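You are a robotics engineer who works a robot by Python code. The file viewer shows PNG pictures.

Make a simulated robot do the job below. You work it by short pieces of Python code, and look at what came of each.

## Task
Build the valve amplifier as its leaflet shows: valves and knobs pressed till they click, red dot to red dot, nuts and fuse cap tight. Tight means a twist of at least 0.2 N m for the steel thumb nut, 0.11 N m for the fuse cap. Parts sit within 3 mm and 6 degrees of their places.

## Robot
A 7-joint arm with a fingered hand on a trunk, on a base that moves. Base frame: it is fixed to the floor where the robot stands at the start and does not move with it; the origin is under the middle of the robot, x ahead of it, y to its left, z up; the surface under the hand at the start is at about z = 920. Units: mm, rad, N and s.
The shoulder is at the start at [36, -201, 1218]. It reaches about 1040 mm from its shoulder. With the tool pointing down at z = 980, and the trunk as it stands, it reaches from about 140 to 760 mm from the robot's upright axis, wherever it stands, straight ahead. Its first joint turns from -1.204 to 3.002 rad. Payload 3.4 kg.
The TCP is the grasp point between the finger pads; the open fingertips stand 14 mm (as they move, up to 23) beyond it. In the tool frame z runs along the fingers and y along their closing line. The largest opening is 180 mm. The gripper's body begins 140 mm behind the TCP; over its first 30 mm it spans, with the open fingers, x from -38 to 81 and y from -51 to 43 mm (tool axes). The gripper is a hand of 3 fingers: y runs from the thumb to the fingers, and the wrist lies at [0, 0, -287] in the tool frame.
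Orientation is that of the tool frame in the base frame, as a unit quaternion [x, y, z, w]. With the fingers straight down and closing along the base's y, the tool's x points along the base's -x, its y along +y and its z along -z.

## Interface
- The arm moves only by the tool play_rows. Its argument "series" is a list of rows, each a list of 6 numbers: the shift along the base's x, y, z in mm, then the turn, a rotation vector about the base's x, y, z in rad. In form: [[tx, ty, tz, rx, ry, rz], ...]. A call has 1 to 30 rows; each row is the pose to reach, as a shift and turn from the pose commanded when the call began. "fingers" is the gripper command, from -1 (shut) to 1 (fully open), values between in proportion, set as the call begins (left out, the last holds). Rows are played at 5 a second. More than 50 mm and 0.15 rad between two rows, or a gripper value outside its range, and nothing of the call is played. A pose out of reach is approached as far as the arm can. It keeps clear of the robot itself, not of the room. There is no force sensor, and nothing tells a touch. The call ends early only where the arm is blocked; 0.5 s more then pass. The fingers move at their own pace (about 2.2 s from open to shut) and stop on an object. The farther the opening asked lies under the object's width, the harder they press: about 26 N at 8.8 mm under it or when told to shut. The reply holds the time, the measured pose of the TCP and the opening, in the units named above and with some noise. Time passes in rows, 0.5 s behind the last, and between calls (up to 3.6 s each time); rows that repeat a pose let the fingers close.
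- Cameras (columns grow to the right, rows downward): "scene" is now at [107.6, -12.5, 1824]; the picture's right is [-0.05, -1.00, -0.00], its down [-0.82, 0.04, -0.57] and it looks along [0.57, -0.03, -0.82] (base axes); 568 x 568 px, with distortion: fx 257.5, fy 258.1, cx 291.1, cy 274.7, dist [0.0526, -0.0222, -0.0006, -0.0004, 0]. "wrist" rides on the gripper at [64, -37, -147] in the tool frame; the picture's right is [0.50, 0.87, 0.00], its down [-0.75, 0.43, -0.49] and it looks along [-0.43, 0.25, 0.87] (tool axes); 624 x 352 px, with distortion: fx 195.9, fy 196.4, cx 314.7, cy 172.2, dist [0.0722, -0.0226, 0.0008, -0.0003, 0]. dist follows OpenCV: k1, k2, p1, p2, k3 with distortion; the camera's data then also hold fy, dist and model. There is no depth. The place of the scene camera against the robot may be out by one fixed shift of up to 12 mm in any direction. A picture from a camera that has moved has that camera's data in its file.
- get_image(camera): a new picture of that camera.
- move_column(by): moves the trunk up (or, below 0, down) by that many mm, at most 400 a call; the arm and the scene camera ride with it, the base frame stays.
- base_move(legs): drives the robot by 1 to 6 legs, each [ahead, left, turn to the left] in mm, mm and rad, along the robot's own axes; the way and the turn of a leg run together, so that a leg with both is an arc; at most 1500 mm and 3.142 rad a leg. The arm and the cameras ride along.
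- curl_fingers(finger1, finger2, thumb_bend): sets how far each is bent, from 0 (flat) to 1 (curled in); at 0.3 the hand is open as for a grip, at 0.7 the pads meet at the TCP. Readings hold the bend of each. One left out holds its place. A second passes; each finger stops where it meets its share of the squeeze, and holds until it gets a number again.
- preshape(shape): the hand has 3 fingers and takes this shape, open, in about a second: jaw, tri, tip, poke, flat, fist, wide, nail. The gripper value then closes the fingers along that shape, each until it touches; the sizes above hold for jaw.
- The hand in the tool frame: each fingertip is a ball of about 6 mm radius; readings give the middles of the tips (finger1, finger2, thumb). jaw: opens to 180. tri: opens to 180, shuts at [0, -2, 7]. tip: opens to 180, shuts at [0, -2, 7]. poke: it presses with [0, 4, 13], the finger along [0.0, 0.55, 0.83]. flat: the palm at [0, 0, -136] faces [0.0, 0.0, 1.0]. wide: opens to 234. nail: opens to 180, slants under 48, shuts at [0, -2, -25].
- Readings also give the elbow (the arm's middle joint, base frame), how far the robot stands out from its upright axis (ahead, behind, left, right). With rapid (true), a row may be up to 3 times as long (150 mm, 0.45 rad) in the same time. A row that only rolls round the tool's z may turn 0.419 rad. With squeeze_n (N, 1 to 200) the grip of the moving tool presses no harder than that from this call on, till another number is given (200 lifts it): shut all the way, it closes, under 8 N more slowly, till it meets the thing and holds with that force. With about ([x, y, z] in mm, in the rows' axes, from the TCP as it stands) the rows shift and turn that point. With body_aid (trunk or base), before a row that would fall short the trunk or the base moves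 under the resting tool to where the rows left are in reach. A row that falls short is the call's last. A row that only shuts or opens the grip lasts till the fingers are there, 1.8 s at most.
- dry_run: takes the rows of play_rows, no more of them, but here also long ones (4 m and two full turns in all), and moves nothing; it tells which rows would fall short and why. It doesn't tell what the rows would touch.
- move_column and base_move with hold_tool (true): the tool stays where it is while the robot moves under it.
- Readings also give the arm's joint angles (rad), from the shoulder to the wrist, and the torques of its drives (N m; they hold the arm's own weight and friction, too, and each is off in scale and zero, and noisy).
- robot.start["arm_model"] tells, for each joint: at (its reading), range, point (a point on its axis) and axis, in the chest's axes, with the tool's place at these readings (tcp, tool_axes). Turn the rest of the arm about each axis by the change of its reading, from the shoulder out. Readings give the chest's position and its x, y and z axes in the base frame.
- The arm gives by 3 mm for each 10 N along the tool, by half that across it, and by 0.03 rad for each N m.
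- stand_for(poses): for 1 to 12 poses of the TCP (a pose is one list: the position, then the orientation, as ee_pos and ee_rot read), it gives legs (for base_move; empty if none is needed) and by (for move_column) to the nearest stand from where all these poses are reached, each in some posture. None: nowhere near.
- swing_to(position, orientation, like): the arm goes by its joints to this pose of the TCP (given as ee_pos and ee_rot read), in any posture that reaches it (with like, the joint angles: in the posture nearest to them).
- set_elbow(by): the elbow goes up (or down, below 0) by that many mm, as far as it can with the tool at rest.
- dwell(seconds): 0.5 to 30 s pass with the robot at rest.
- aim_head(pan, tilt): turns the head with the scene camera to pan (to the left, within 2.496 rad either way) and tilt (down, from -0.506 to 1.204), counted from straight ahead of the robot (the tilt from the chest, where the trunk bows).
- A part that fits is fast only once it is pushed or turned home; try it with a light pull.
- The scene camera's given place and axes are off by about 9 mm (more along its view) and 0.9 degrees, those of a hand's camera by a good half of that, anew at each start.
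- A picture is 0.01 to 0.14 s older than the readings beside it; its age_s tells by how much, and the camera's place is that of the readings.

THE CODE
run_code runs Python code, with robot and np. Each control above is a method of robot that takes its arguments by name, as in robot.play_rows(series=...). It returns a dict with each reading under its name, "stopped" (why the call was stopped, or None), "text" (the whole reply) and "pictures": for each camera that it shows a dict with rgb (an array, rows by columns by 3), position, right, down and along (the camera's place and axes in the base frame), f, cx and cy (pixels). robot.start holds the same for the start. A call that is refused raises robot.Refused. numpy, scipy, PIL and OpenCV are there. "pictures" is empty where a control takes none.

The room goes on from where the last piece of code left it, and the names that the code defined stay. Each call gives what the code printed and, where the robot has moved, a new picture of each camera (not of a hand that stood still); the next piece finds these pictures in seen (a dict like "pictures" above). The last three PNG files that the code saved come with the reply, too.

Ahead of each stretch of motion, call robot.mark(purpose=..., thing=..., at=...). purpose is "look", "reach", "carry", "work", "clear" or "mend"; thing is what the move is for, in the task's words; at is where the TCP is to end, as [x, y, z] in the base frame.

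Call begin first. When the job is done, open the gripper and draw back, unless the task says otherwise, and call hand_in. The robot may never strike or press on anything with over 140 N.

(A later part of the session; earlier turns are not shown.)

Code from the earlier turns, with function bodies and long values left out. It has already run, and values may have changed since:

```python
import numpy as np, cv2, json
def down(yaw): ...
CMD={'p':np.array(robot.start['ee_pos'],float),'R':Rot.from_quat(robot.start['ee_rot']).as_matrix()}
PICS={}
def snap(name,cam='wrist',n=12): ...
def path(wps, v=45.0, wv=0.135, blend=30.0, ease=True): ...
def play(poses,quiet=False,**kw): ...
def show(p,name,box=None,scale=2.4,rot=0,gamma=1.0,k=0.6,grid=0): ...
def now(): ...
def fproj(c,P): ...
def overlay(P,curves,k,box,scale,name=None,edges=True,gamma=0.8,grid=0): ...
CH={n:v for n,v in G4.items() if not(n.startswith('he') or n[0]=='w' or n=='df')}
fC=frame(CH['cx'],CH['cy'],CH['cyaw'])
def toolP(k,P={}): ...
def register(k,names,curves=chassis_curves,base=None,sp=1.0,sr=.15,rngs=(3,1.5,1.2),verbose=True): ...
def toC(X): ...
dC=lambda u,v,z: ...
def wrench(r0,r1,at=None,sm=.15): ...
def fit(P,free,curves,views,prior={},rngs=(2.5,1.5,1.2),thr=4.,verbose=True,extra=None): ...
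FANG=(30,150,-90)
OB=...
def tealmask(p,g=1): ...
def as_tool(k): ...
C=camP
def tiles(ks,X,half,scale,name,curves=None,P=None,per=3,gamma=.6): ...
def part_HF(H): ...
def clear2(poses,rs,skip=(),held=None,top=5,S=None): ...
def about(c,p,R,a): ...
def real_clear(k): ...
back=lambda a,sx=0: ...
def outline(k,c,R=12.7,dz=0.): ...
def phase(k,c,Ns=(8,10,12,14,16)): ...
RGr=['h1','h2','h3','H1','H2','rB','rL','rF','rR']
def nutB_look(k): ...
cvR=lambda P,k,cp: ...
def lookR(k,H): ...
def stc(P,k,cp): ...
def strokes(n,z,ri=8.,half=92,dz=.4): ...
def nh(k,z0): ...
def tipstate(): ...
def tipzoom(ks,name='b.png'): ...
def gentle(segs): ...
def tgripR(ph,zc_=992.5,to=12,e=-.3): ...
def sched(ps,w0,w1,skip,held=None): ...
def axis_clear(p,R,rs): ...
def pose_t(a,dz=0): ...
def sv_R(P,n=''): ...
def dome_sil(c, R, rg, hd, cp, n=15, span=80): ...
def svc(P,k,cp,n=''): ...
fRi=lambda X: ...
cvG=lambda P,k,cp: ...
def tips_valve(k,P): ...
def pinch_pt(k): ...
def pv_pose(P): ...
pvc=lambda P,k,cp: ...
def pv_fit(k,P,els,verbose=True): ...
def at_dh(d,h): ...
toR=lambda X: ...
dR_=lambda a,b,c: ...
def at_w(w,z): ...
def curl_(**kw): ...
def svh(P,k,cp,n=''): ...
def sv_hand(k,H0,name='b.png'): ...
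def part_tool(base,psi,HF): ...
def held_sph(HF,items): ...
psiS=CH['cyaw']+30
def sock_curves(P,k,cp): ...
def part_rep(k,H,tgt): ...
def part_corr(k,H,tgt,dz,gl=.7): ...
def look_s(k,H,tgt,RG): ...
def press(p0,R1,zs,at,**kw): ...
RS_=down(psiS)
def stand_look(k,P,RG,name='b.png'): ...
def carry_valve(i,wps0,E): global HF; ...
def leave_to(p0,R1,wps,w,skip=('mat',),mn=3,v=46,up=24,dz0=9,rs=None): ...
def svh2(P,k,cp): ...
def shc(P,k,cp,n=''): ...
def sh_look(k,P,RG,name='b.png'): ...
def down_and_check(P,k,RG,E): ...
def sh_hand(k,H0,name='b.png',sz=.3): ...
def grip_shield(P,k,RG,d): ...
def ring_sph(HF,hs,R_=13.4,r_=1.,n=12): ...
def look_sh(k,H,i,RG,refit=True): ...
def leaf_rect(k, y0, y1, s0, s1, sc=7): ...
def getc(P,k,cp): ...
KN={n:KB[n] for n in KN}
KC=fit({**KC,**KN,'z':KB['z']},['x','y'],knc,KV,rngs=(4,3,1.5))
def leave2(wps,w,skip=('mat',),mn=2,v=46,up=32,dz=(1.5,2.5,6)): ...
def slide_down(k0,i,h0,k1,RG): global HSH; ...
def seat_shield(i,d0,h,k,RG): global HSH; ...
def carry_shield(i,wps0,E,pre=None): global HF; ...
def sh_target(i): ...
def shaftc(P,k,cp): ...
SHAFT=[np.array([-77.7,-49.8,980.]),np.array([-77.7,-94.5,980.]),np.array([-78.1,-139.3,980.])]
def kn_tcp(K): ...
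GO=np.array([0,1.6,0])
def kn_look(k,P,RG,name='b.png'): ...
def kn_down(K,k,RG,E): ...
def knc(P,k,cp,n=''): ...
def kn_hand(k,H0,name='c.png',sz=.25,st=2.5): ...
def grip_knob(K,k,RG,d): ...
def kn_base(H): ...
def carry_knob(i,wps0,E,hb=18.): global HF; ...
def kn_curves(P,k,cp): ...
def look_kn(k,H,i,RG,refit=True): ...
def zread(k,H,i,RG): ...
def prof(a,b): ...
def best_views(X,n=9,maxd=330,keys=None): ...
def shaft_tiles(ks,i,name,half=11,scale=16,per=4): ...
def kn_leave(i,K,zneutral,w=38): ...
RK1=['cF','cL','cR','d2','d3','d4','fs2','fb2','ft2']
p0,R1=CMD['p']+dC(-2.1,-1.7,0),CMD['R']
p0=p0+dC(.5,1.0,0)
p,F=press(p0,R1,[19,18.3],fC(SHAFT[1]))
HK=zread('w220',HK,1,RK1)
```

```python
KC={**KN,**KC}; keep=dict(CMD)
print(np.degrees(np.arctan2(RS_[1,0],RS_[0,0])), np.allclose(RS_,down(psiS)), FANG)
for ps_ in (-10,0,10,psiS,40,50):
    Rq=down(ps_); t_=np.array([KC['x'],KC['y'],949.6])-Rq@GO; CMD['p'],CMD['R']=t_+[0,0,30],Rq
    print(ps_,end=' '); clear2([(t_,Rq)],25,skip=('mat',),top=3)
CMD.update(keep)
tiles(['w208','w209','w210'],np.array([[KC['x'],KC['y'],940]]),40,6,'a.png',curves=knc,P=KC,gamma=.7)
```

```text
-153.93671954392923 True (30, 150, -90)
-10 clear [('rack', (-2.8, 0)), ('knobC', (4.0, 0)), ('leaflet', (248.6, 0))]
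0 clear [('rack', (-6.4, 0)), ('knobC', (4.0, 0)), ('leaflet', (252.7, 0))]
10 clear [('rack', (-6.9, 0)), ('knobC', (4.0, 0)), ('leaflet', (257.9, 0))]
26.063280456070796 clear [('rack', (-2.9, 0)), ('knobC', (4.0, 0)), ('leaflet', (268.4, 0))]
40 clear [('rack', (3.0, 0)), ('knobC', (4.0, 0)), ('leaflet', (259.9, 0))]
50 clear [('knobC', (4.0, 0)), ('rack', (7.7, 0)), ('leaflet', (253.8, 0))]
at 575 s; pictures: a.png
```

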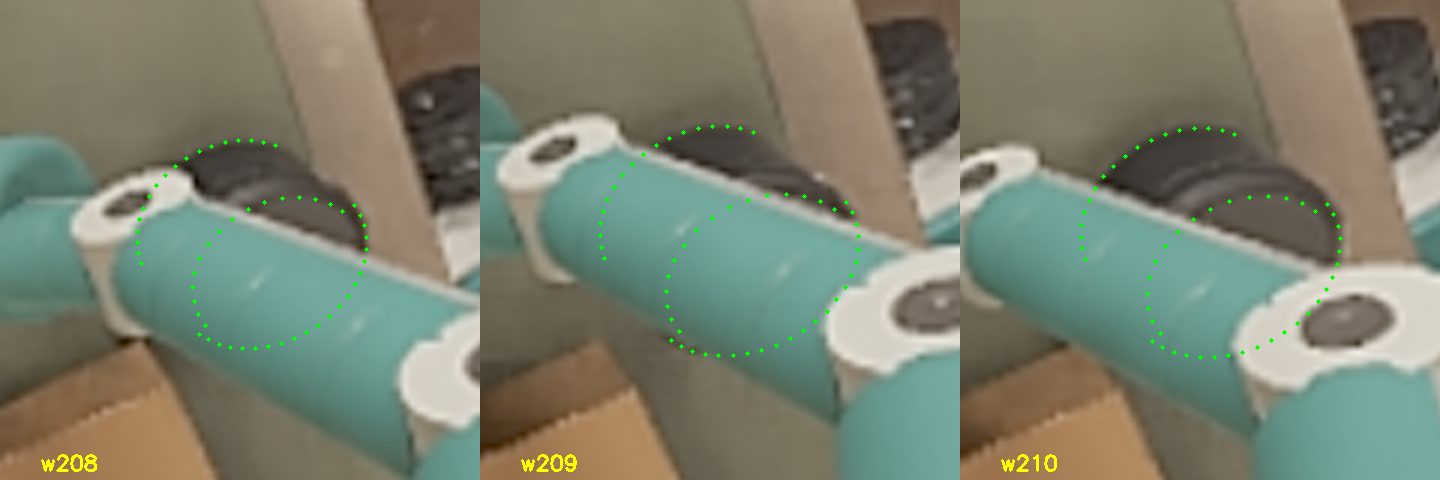

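```python
RS0=RS_.copy(); RC_=down(52.)
kn_leave(1,KC,22)
RS_=RC_; tK=kn_tcp(KC); print(tK)
wps=[(fC([-86,-135,1045]),RS0),(fC([-92,-220,1042]),down(33.)),(fC([-110,-430,1012]),down(50.)),(tK+[0,12,45],RC_),(tK+[0,-1,20],RC_)]
robot.mark(purpose='reach',thing='knob',at=list(map(float,tK)))
r=leave2(wps,38,skip=('mat','kn1'),dz=(0,1.5,6))
RGC=RGr+['cR','cF']; KC=kn_look('w221',KC,RGC); overlay(CH,register.cf,'w221',(150,0,520,352),3,'a.png')
```

```text
[ 314.1 -402.8  948.8]
11
clear [('kn0', (8.7, 0)), ('knobC', (10.1, 10)), ('shaft2', (12.5, 0)), ('chassis', (13.4, 0)), ('cage', (14.5, 0))]
t 580.2 stop None tcp [ 313.1  -402.02  966.71] dp [-1.01  1.79 -2.09] drot [ 0.23 -0.1  -0.08] w 38.3 bend [0.62, 0.61, 0.62]
   tips [[21.6, 12.4, 6.8], [-22.0, 12.7, 7.4], [0.0, -24.9, 7.2]] q [2.182, 1.838, -1.93, 1.868, -1.655, 1.792, 0.712] tau [5.24, -11.96, 10.12, 0.72, 0.84, -0.25, -0.12] roll [2.269, -3.665]
n 106 mad px 0.14 w221_0=-1.76(0.37) w221_1=-0.81(0.27) w221_2=1.23(0.44) w221_3=0.04(0.07) w221_4=0.03(0.08) w221_5=0.15(0.08)
n 52 mad px 0.21 x=312.68(0.07) y=-402.05(0.07)
tips radius [26.42 24.51 24.35] below top [-12.9  -12.49 -12.52]
part-tcp [1.34 0.78] want [-1.26  0.99] true-cmd [-2.76  0.98 -0.86]
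at 580 s; pictures: scene, wrist, b.png, a.png
```

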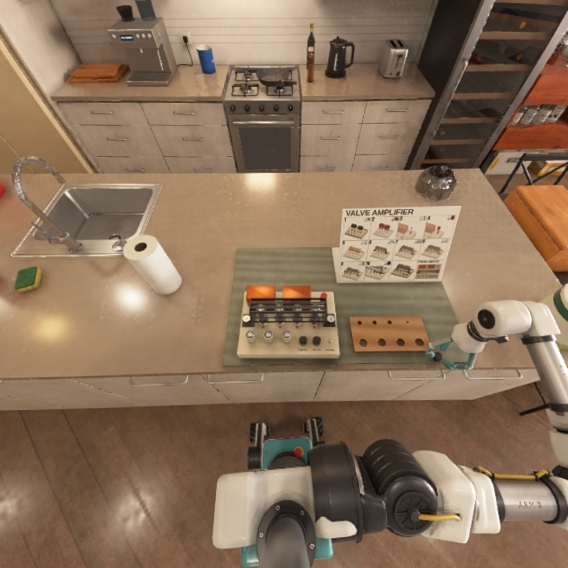

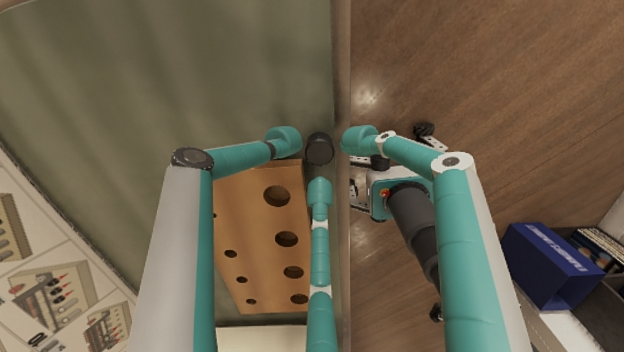

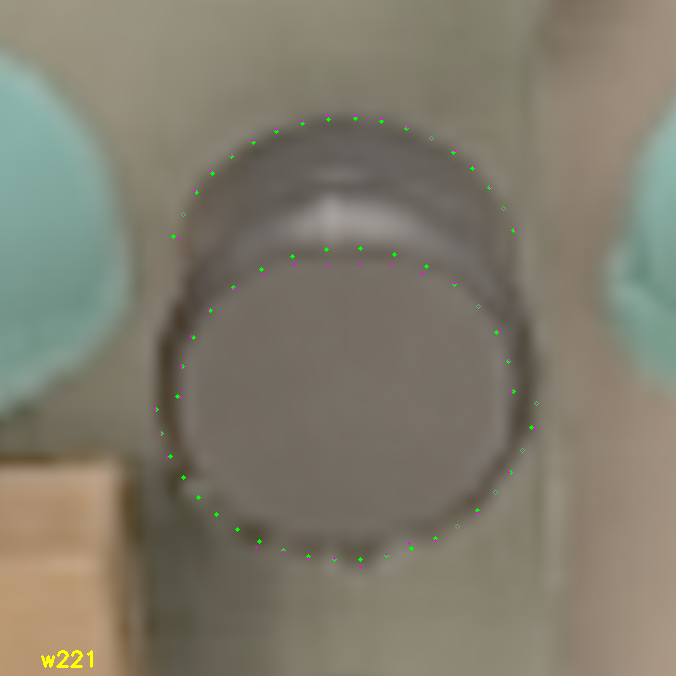

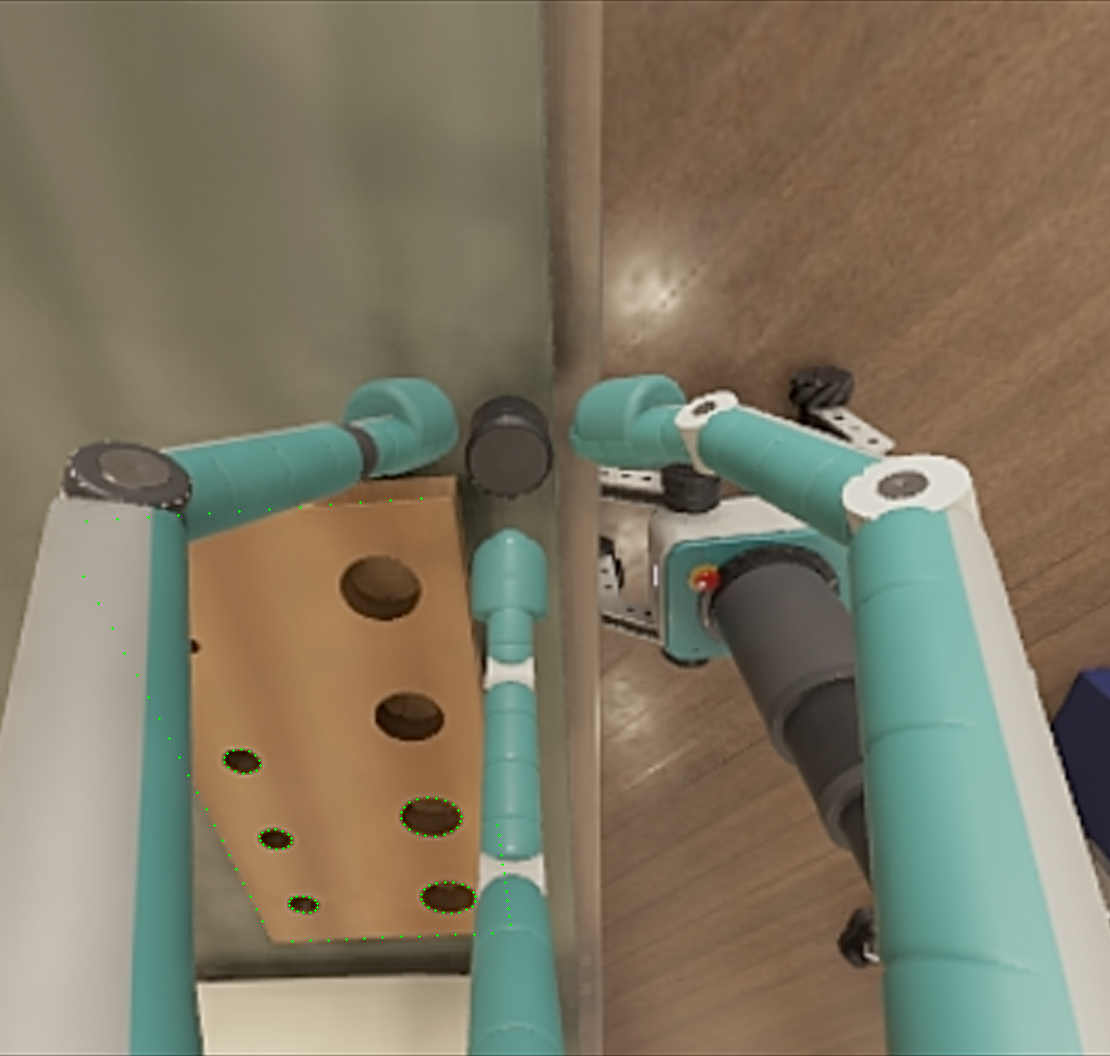

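```python
KC,d=kn_down(KC,'w222',RGC,np.array([-2.2,1.1,-1.4])); print(d)
assert np.hypot(*d)<3
HK=grip_knob(KC,'w223',RGC,d); HK=kn_hand('w223',{**HK,'rx':0,'ry':0},st=.7); print(HK)
```

```text
t 581.8 stop None tcp [ 316.69 -402.36  950.52] dp [0.55 1.77 0.32] drot [ 0.25 -0.01 -0.01] w 38.3 bend [0.62, 0.61, 0.62]
   tips [[21.6, 12.4, 6.8], [-22.0, 12.7, 7.4], [0.0, -24.9, 7.2]] q [2.155, 1.836, -1.958, 1.861, -1.663, 1.74, 0.71] tau [5.02, -10.77, 10.03, 0.76, 0.76, -0.24, -0.09] roll [2.269, -3.665]
n 102 mad px 0.13 w222_0=-1.97(0.35) w222_1=-0.52(0.27) w222_2=-0.32(0.40) w222_3=0.09(0.07) w222_4=-0.01(0.07) w222_5=0.04(0.08)
n 45 mad px 0.31 x=312.54(0.07) y=-402.07(0.08)
tips radius [23.22 25.06 27.1 ] below top [4.83 5.22 5.25]
part-tcp [-2.18  0.8 ] want [-1.26  0.99] true-cmd [-1.42  1.26 -0.  ]
[-0.92 -0.19]
t 583.8 stop None tcp [ 314.54 -402.76  950.68] dp [-0.95  1.5   0.48] drot [ 0.29 -0.04 -0.08] w 24.2 bend [0.65, 0.65, 0.65]
   tips [[15.1, 9.3, 6.7], [-15.4, 10.3, 7.2], [-0.6, -12.7, 4.9]] q [2.155, 1.84, -1.957, 1.862, -1.663, 1.742, 0.71] tau [5.58, -11.16, 10.27, 0.86, 0.79, -0.18, -0.1] roll [2.269, -3.665]
n 98 mad px 0.15 w223_0=-0.84(0.34) w223_1=-0.49(0.25) w223_2=-0.24(0.38) w223_3=0.02(0.06) w223_4=0.02(0.07) w223_5=0.08(0.08)
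n 25 mad px 0.37 x=-0.87(0.17) y=3.07(0.13) z=-2.16(0.24) rx=4.13(1.04) ry=-1.83(1.14)
n 23 mad px 0.33 x=0.83(0.18) y=3.75(0.12) z=-2.14(0.24) rx=-0.57(0.60) ry=1.14(0.61)
{'Rk': 13.536538672976118, 'Rk2': 13.703327236268988, 'hk': 18.04633493239181, 'Rt': 11.75, 'dt': 2.7, 'x': 0.828086428209831, 'y': 3.748136796926525, 'z': -2.1371736212881536, 'rx': -0.5661511171625062, 'ry': 1.1411886508602902}
at 584 s; pictures: scene, wrist, b.png, c.png
```

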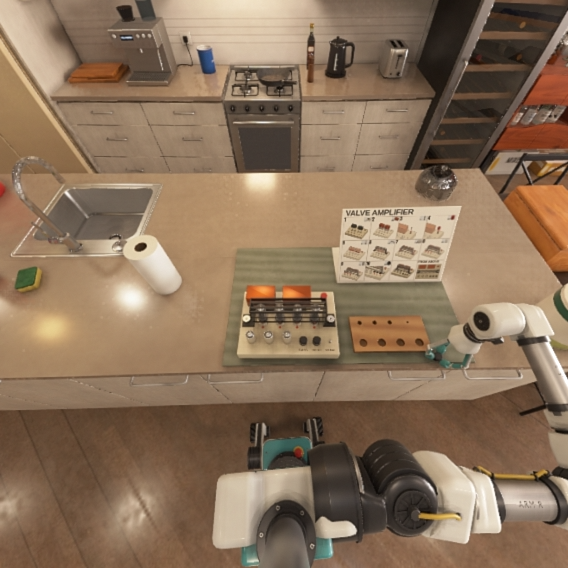

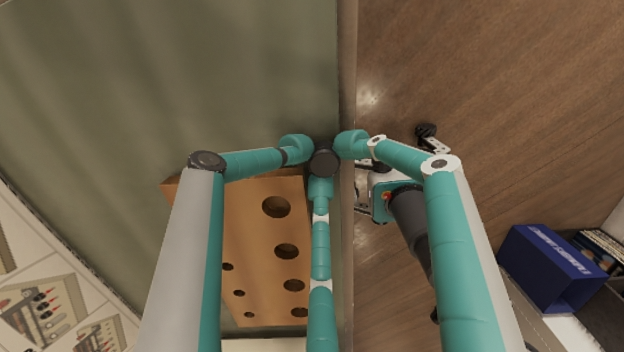

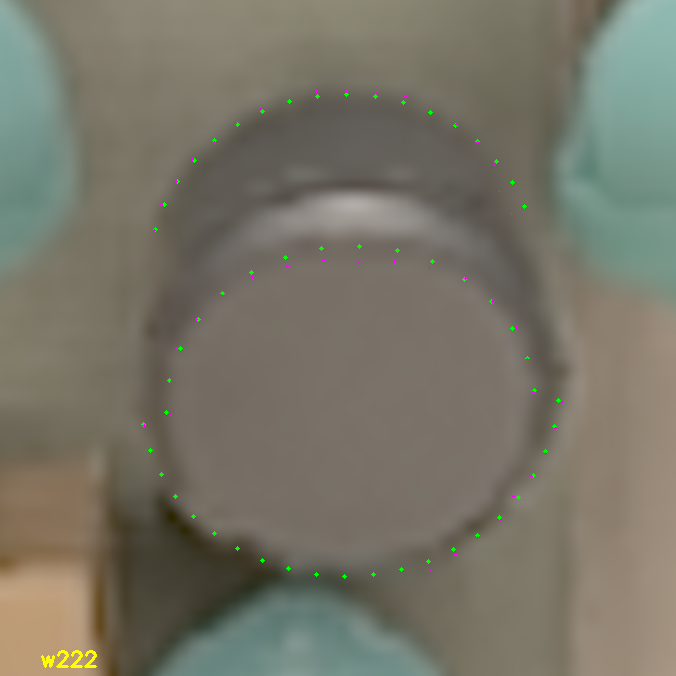

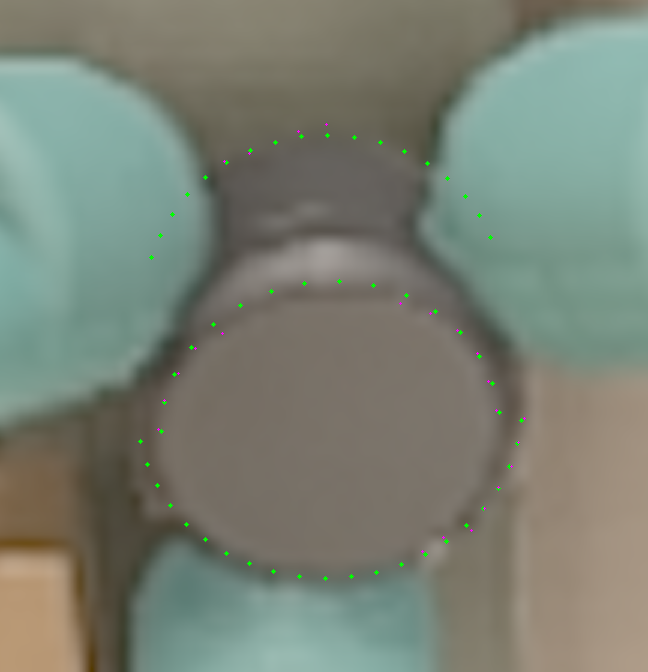

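```python
OB.pop('knobC'); p_=CMD['p'].copy(); RS_=RS0
HK={**HK,'rx':-.8,'ry':0.}
pH,RH=part_tool(fC(SHAFT[2]+[.4,0,17]),psiS,part_HF(kn_base(HK))); E=pH-fC([-77.9,-143.8,pH[2]]); print(E)
r=carry_knob(2,lambda RH:[(p_+[-1,1,40],RC_),(fC([-100,-340,1020]),down(38.)),(fC([-88,-220,1036]),RH)],E,hb=16.5); rfree=r
RK2=['cF','cL','cR','d2','d3','d4']
HK=look_kn('w224',HK,2,RK2); print(toC(np.array(r['ee_pos'])),toC(CMD['p']))
```

```text
[1.42 0.72 0.  ]
13
clear [('shaft2', (2.6, 12)), ('rack', (8.6, 0)), ('cage', (14.5, 9)), ('chassis', (16.5, 11)), ('kn1', (17.7, 11))]
t 587.5 stop None tcp [ 373.87  -40.84 1017.52] dp [0.92 1.65 0.89] drot [ 0.   -0.26 -0.06] w 24.1 bend [0.65, 0.65, 0.65]
   tips [[15.1, 9.3, 6.7], [-15.4, 10.3, 7.2], [0.1, -14.1, 6.0]] q [2.082, 0.979, -1.899, 2.126, -1.318, 1.485, 2.215] tau [15.97, -4.51, 9.15, -1.67, 0.71, -0.22, -0.06] roll [0.873, -5.236]
n 71 mad px 0.41 w224_0=2.13(0.19) w224_1=0.85(0.19) w224_2=-1.76(0.40) w224_3=0.27(0.08) w224_4=-0.04(0.13) w224_5=0.09(0.06)
{'d2': 0.08, 'd3': 0.26, 'd4': -0.14, 'cF': -0.14, 'cL': -0.07, 'cR': 0.42}
n 38 mad px 0.35 x=2.03(0.13) y=3.53(0.11) z=-1.90(0.23) rx=-2.41(0.68) ry=0.77(0.59)
w224 base-target [ 3.2   1.84 15.89] lean [-0.42  1.49] true-cmd [ 3.06  2.51 -0.87]
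[ -77.05 -140.74 1017.5 ] [ -77.9  -143.8  1016.63]
at 587 s; pictures: scene, wrist, a.png, b.png
```

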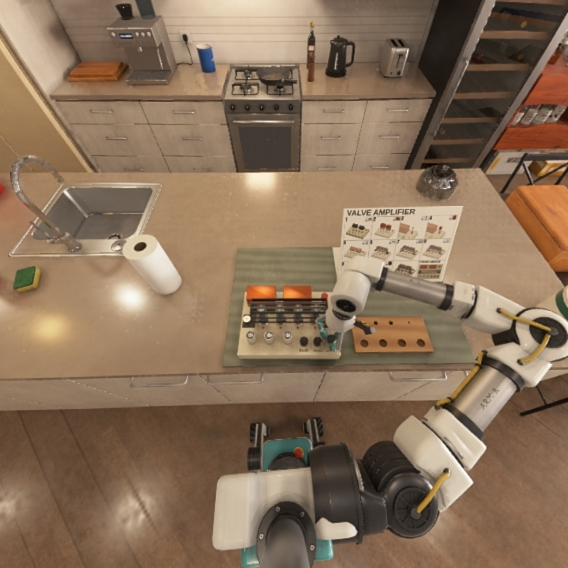

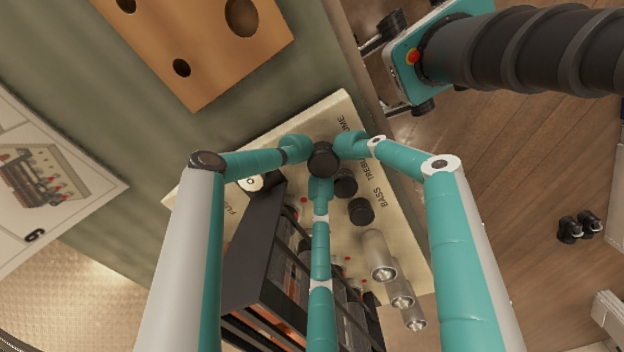

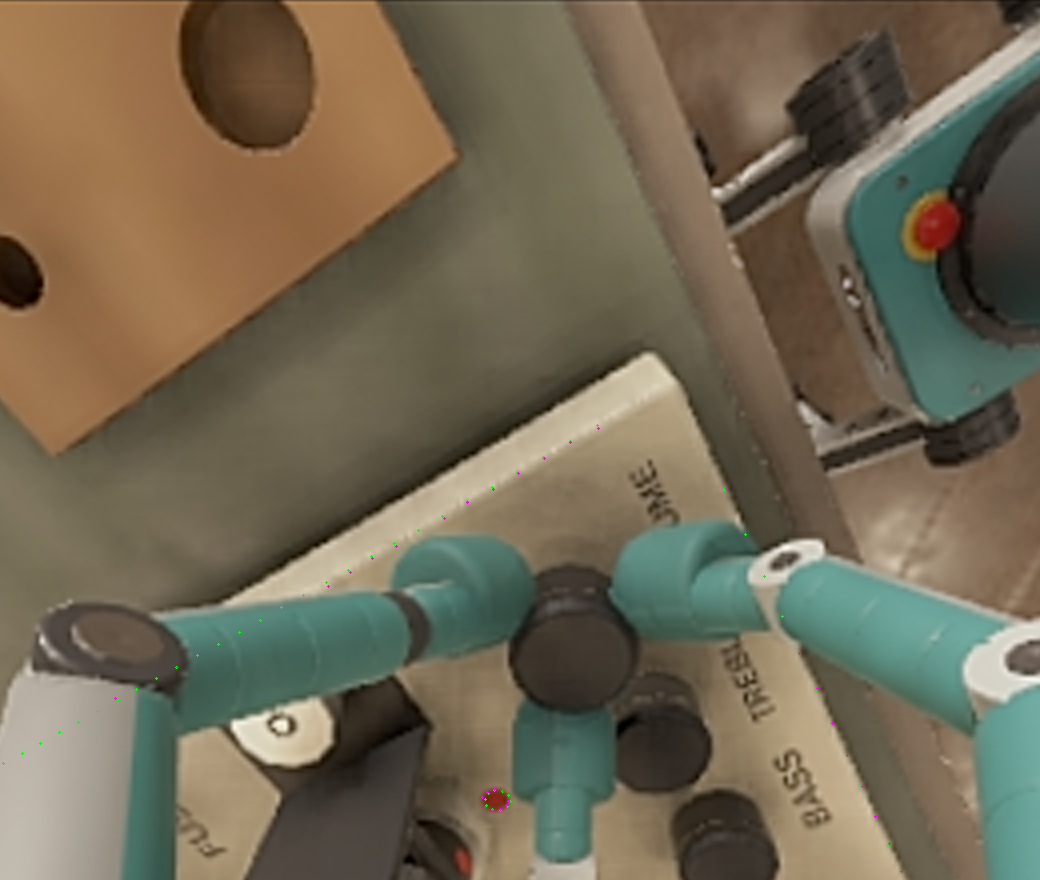

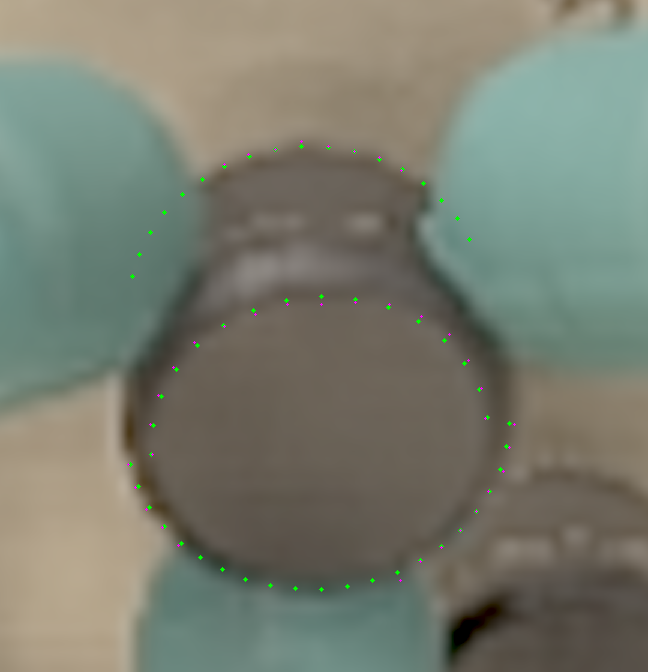

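```python
import io,contextlib
def rel_nb(k,j,H0,zoff=0.):
    with contextlib.redirect_stdout(io.StringIO()):
        H=kn_hand(k,H0,None,st=1.0)
        dp=PICS[k]['dp'].copy(); zee=PICS[k]['cmd'][0][2]+1.2+zoff
        PICS[k]['dp']=dp+np.r_[0,0,zee-toolP(k)[0][2],0,0,0]
        mk=PICS[k]['mask']; kt=as_tool(k); uu=fproj(C(kt),np.array([[H['x'],H['y'],H['z']]]))[0]; yy,xx=np.mgrid[:352,:624]
        PICS[k]['mask']=np.asarray(mk).astype(bool)|(np.hypot(xx-uu[0],yy-uu[1])<18)
        PA={**KN,**dict(zip('xyz',fC(SHAFT[j]+[0,0,18.05])))}
        q=fit(PA,['x','y'],knc,[k],rngs=(4,2,1.2)); PICS[k]['mask']=mk
        Pt,Rt=toolP(k); b=Pt+Rt@part_HF(kn_base(H))[0]; t=Pt+Rt@part_HF(H)[0]; PICS[k]['dp']=dp
    nb=toC(np.array([q['x'],q['y'],q['z']])); print(k,'base-nb',toC(b)-nb,'top-nb',toC(t)-nb,'nb-shaft',nb-SHAFT[j])
HB={**KN,'x':3.,'y':3.,'z':-1.7,'rx':-1.,'ry':0.}
for k,zo in (('w211',0),('w212',0),('w213',1.5),('w214',1.8),('w215',1.2),('w216',1.2),('w217',0)): rel_nb(k,0,HB,zo)
rel_nb('w224',1,{**HK,'rx':-1.,'ry':0.})
```

```text
w211 base-nb [  1.61 -43.93   0.29] top-nb [  1.15 -44.14  18.33] nb-shaft [ 0.96  1.98 18.05]
w212 base-nb [ -0.16 -44.75  -2.64] top-nb [ -0.62 -45.02  15.4 ] nb-shaft [ 1.02  1.12 18.05]
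w213 base-nb [ -1.29 -45.14  -7.56] top-nb [ -1.64 -45.48  10.48] nb-shaft [ 0.91  1.18 18.05]
w214 base-nb [ -0.54 -45.45  -7.85] top-nb [ -0.88 -45.73  10.19] nb-shaft [ 1.07  1.65 18.05]
w215 base-nb [ -0.47 -44.94  -7.94] top-nb [ -0.79 -45.2   10.1 ] nb-shaft [ 1.06  1.88 18.05]
w216 base-nb [ -0.32 -45.07  -7.95] top-nb [ -0.49 -45.28  10.1 ] nb-shaft [ 1.1   1.66 18.05]
w217 base-nb [  0.13 -44.72 -11.87] top-nb [ -0.02 -45.05   6.18] nb-shaft [ 1.11  1.62 18.05]
w224 base-nb [  1.71 -44.09   0.11] top-nb [  1.57 -43.71  18.15] nb-shaft [ 1.05  1.1  18.05]
at 587 s; pictures: none, as the robot has not moved
```

```python
p0,R1=CMD['p']+dC(-1.3,-.95,0),CMD['R']
robot.mark(purpose='work',thing='knob',at=list(map(float,p0+[0,0,-18])))
p,F=press(p0,R1,[.5,3,5.5,8,10.5],fC(SHAFT[2])); HK=zread('w225',HK,2,RK2); rel_nb('w225',1,HK,max(0,F[2]-1.5)/2.3)
```

```text
cmd -10.5 tcp [ 372.68  -40.22 1010.15] dp [1.1  3.13 4.01] F [ 0.55 -0.8   7.64] tips [[14.1, 8.8, 6.4], [-14.4, 9.6, 5.8], [0.1, -14.1, 6.0]]
w225 base-target [1.04 1.29 8.06] lean [-1.08  1.01] true-cmd [1.99 2.65 1.64]
w225 base-nb [ -0.61 -44.88  -7.61] top-nb [ -0.99 -44.57  10.43] nb-shaft [ 1.25  1.31 18.05]
at 589 s; pictures: scene, wrist
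```

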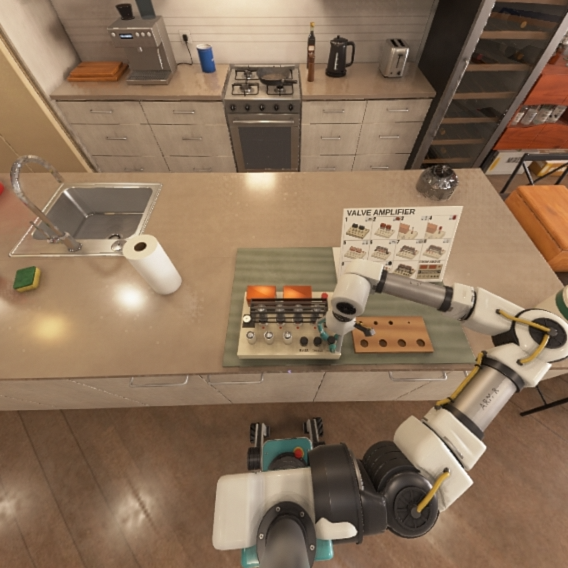

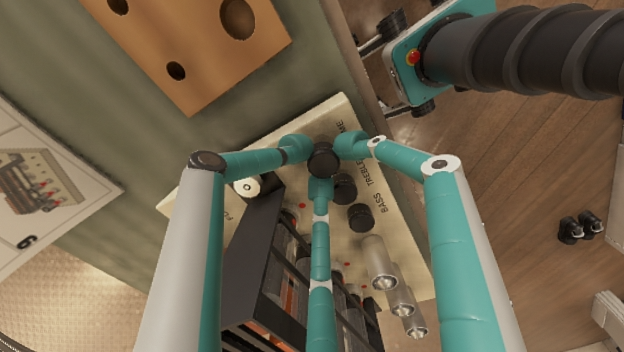

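```python
p0=p0+dC(.75,-.1,0); cc=p0+R1@part_HF(kn_base(HK))[0]
def Pc(a,du,dv,z): p,R=about(cc,p0,R1,a); return p+dC(du,dv,-z),R
r=play([Pc(-1,.3,0,7.8),Pc(-2,.4,0,8),Pc(-1,.1,0,10),Pc(0,0,0,12)],quiet=True)
F=wrench(rfree,r,fC(SHAFT[2]))[0]; print(F[:3],now()[0]); HK=zread('w226',HK,2,RK2); rel_nb('w226',1,HK,max(0,F[2]-1.5)/2.3)
```

```text
[0.32 0.41 0.34] [ 372.48  -41.77 1005.24]
w226 base-target [2.09 1.01 3.75] lean [-0.95  0.49] true-cmd [ 2.16  2.5  -1.22]
w226 base-nb [  0.32 -45.81 -11.83] top-nb [  0.02 -45.67   6.21] nb-shaft [ 1.36  2.01 18.05]
at 590 s; pictures: scene, wrist
```

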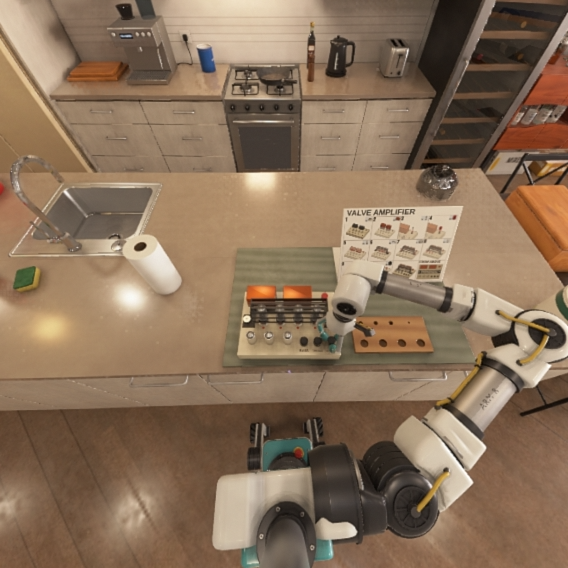

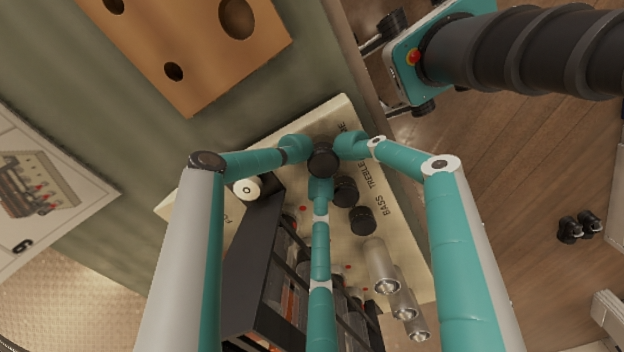

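```python
p,F=press(p0,R1,[15,18,21,25,29,30],fC(SHAFT[2]),fingers=-1,squeeze_n=28); HK=zread('w227',HK,2,RK2); print('tcp reg %.2f'%toolP('w227')[0][2])
assert F[2]>15
p,F=press(p0,R1,[25,21.5,20],fC(SHAFT[2])); HK=zread('w228',HK,2,RK2); print('tcp reg %.2f'%toolP('w228')[0][2])
```

```text
cmd -30.0 tcp [373.   -41.26 996.89] dp [ 0.68  2.25 10.26] F [ 0.7  -1.7  21.27] tips [[14.3, 7.9, 4.7], [-14.4, 9.6, 5.8], [-0.2, -12.6, 4.8]]
w227 base-target [ 2.24  2.3  -4.75] lean [-0.11 -0.15] true-cmd [1.74 2.74 8.01]
tcp reg 994.64
cmd -20.0 tcp [372.83 -42.53 997.24] dp [0.51 0.97 0.61] F [-0.1   1.83  0.12] tips [[14.3, 7.9, 4.7], [-14.4, 9.6, 5.8], [-0.2, -12.6, 4.8]]
w228 base-target [ 1.24  2.03 -3.36] lean [ 1.53 -0.64] true-cmd [ 1.85  2.5  -0.76]
tcp reg 995.87
at 592 s; pictures: scene, wrist
```

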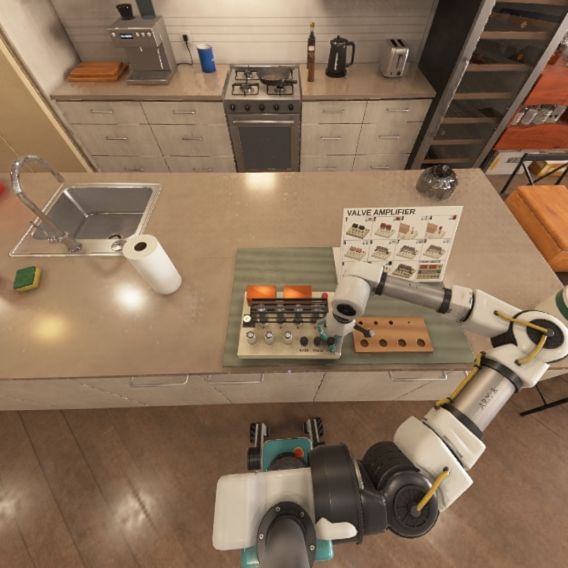

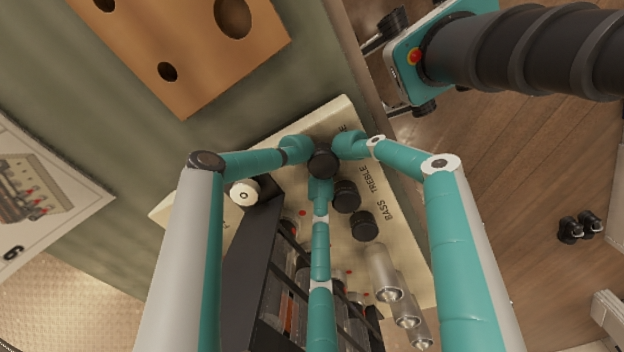

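```python
p,F=press(p0,R1,[19,18.1],fC(SHAFT[2])); HK=zread('w229',HK,2,RK2); print('tcp reg %.2f'%toolP('w229')[0][2])
```

```text
cmd -18.1 tcp [373.15 -41.91 998.2 ] dp [ 0.82  1.6  -0.33] F [ 0.3   1.99 -5.19] tips [[14.3, 7.9, 4.7], [-14.4, 9.6, 5.8], [-0.2, -12.6, 4.8]]
w229 base-target [ 1.44  1.68 -3.17] lean [ 1.36 -0.45] true-cmd [ 2.08  2.54 -2.63]
tcp reg 995.90
at 593 s; pictures: scene, wrist
```

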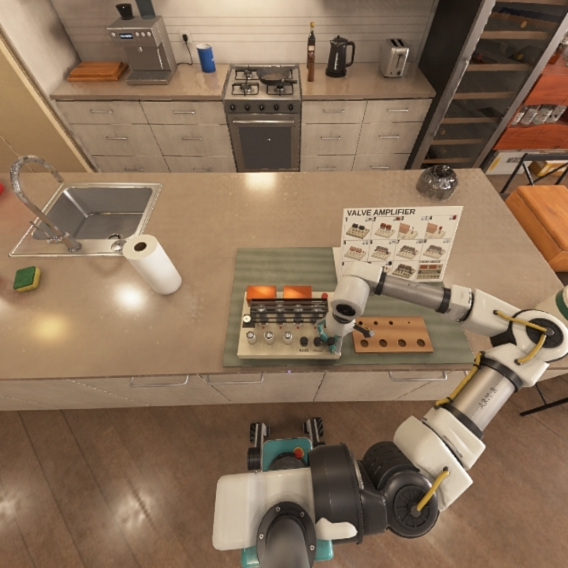

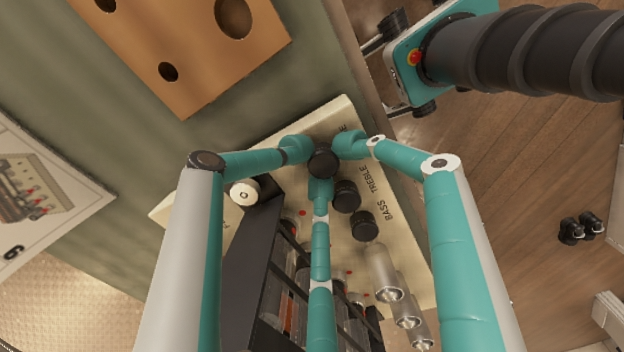

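```python
kn_leave(2,KC,22)
pe=fC([-120,-225,1062]); robot.mark(purpose='clear',thing='knob',at=list(map(float,pe)))
r=leave2([(pe,RS0)],38,skip=('mat','kn2'),dz=(0,1.5,6))
snap('w230'); snap('s230','scene'); PICS['w230']['mask']=tealmask(PICS['w230'],2)
show(PICS['w230'],'a.png',(130,60,520,352),3.4,gamma=.8)
```

```text
4
clear [('kn1', (9.3, 0)), ('chassis', (12.6, 0)), ('cage', (13.2, 0)), ('cagefeet', (37.7, 0)), ('kn0', (44.6, 0))]
t 596.1 stop None tcp [ 323.36 -119.78 1060.29] dp [-2.01  0.84 -1.71] drot [ 0.33 -0.32 -0.09] w 38.9 bend [0.62, 0.62, 0.61]
   tips [[21.7, 12.5, 6.7], [-21.3, 12.7, 6.5], [0.1, -25.1, 6.9]] q [2.182, 1.26, -1.836, 2.236, -1.274, 1.679, 2.087] tau [12.56, -8.7, 8.54, -2.55, 0.91, -0.12, -0.07] roll [0.873, -5.061]
at 596 s; pictures: scene, wrist, a.png
```

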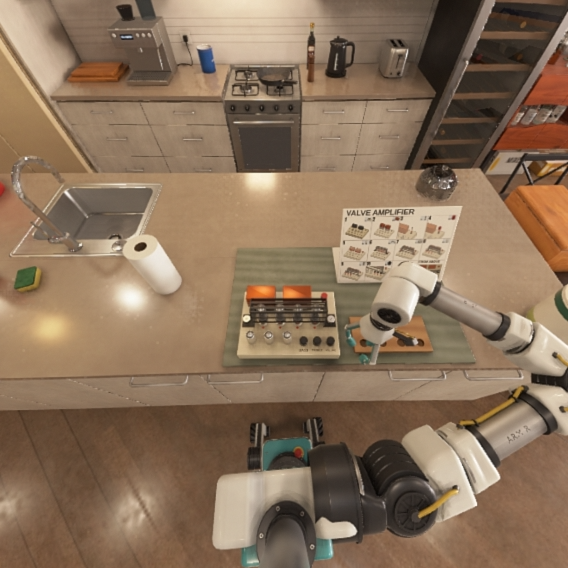

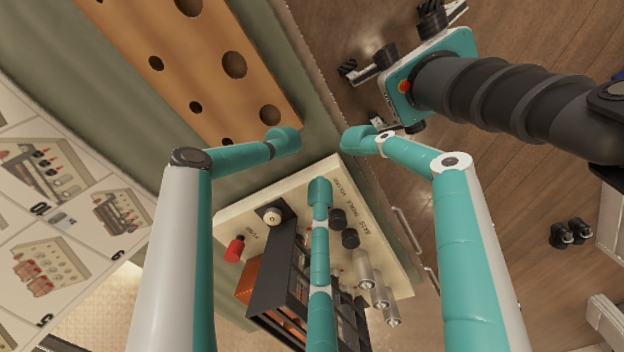

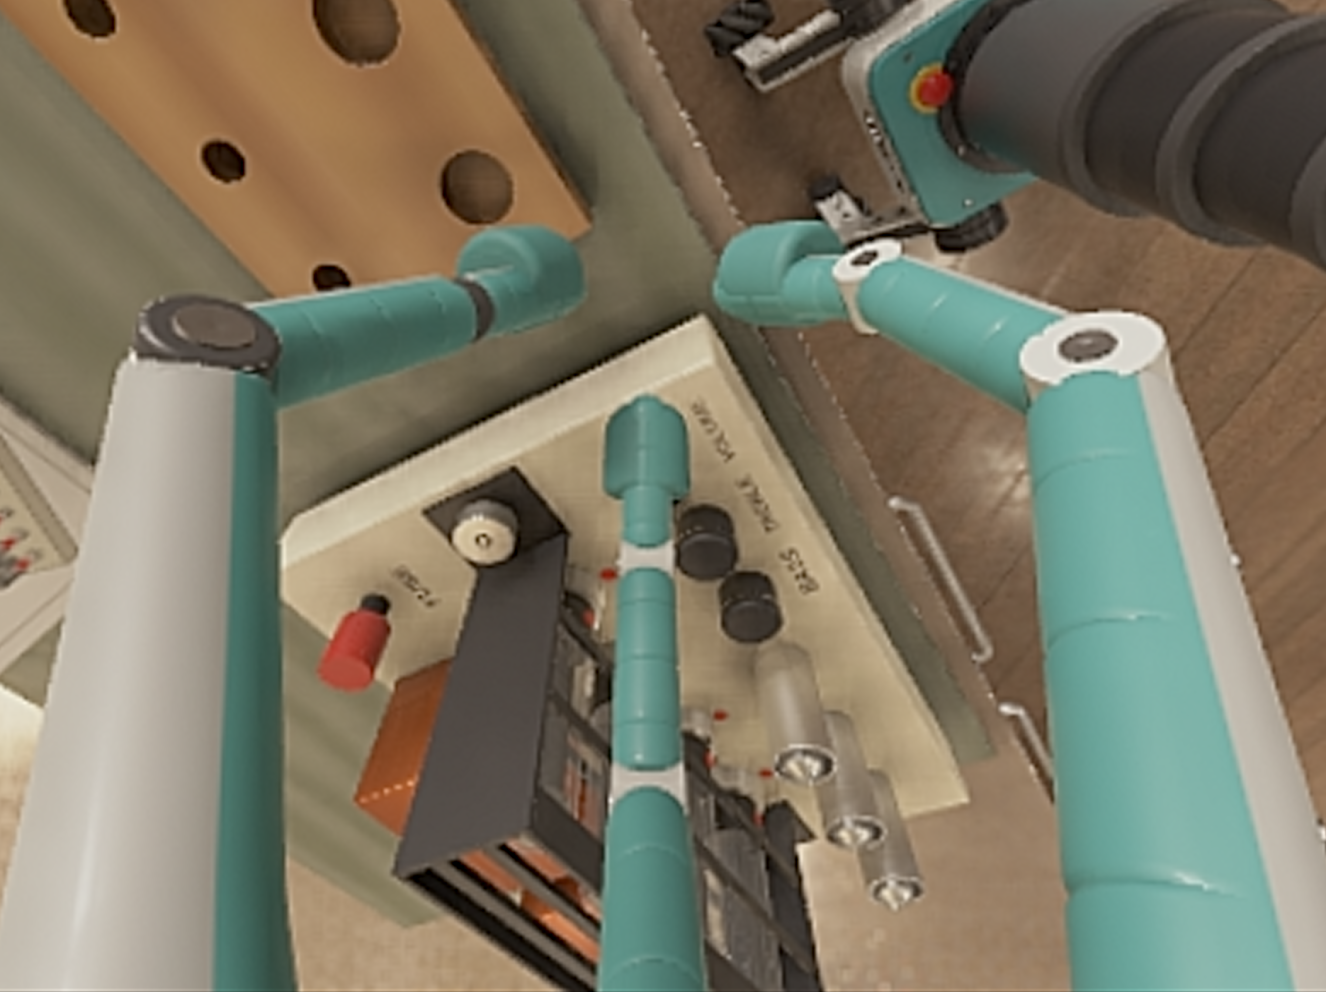

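```python
pe=fC([-130,-265,1115]); ps=path([(pe,RS0)],v=22); ps+= [ps[-1]]*2
print(len(ps)); m=clear2(ps,96,skip=('mat',)); assert m>15
robot.mark(purpose='clear',thing='valve amplifier',at=list(map(float,pe)))
r=play(ps,fingers=1,squeeze_n=15)
snap('w231'); snap('s231','scene',n=20); PICS['w231']['mask']=tealmask(PICS['w231'],2)
show(PICS['w231'],'a.png',(220,140,460,352),5,gamma=.8); show(PICS['s231'],'b.png',(215,235,395,385),7,gamma=.9)
```

```text
6
clear [('cage', (46.2, 0)), ('kn2', (50.9, 0)), ('kn1', (61.7, 0)), ('chassis', (71.4, 0)), ('nutR', (77.4, 0))]
t 597.8 stop None tcp [ 312.74 -159.81 1116.75] dp [0.09 0.02 1.75] drot [ 0.09 -0.22 -0.14] w 179.6 bend [0.3, 0.3, 0.3]
   tips [[82.8, 48.6, 8.0], [-83.3, 47.7, 7.0], [-0.7, -95.6, 6.5]] q [2.26, 1.344, -1.752, 2.171, -1.199, 1.852, 1.988] tau [10.54, -9.81, 8.07, -2.47, 0.75, -0.15, -0.06] roll [1.047, -4.887]
at 598 s; pictures: scene, wrist, a.png, b.png
```

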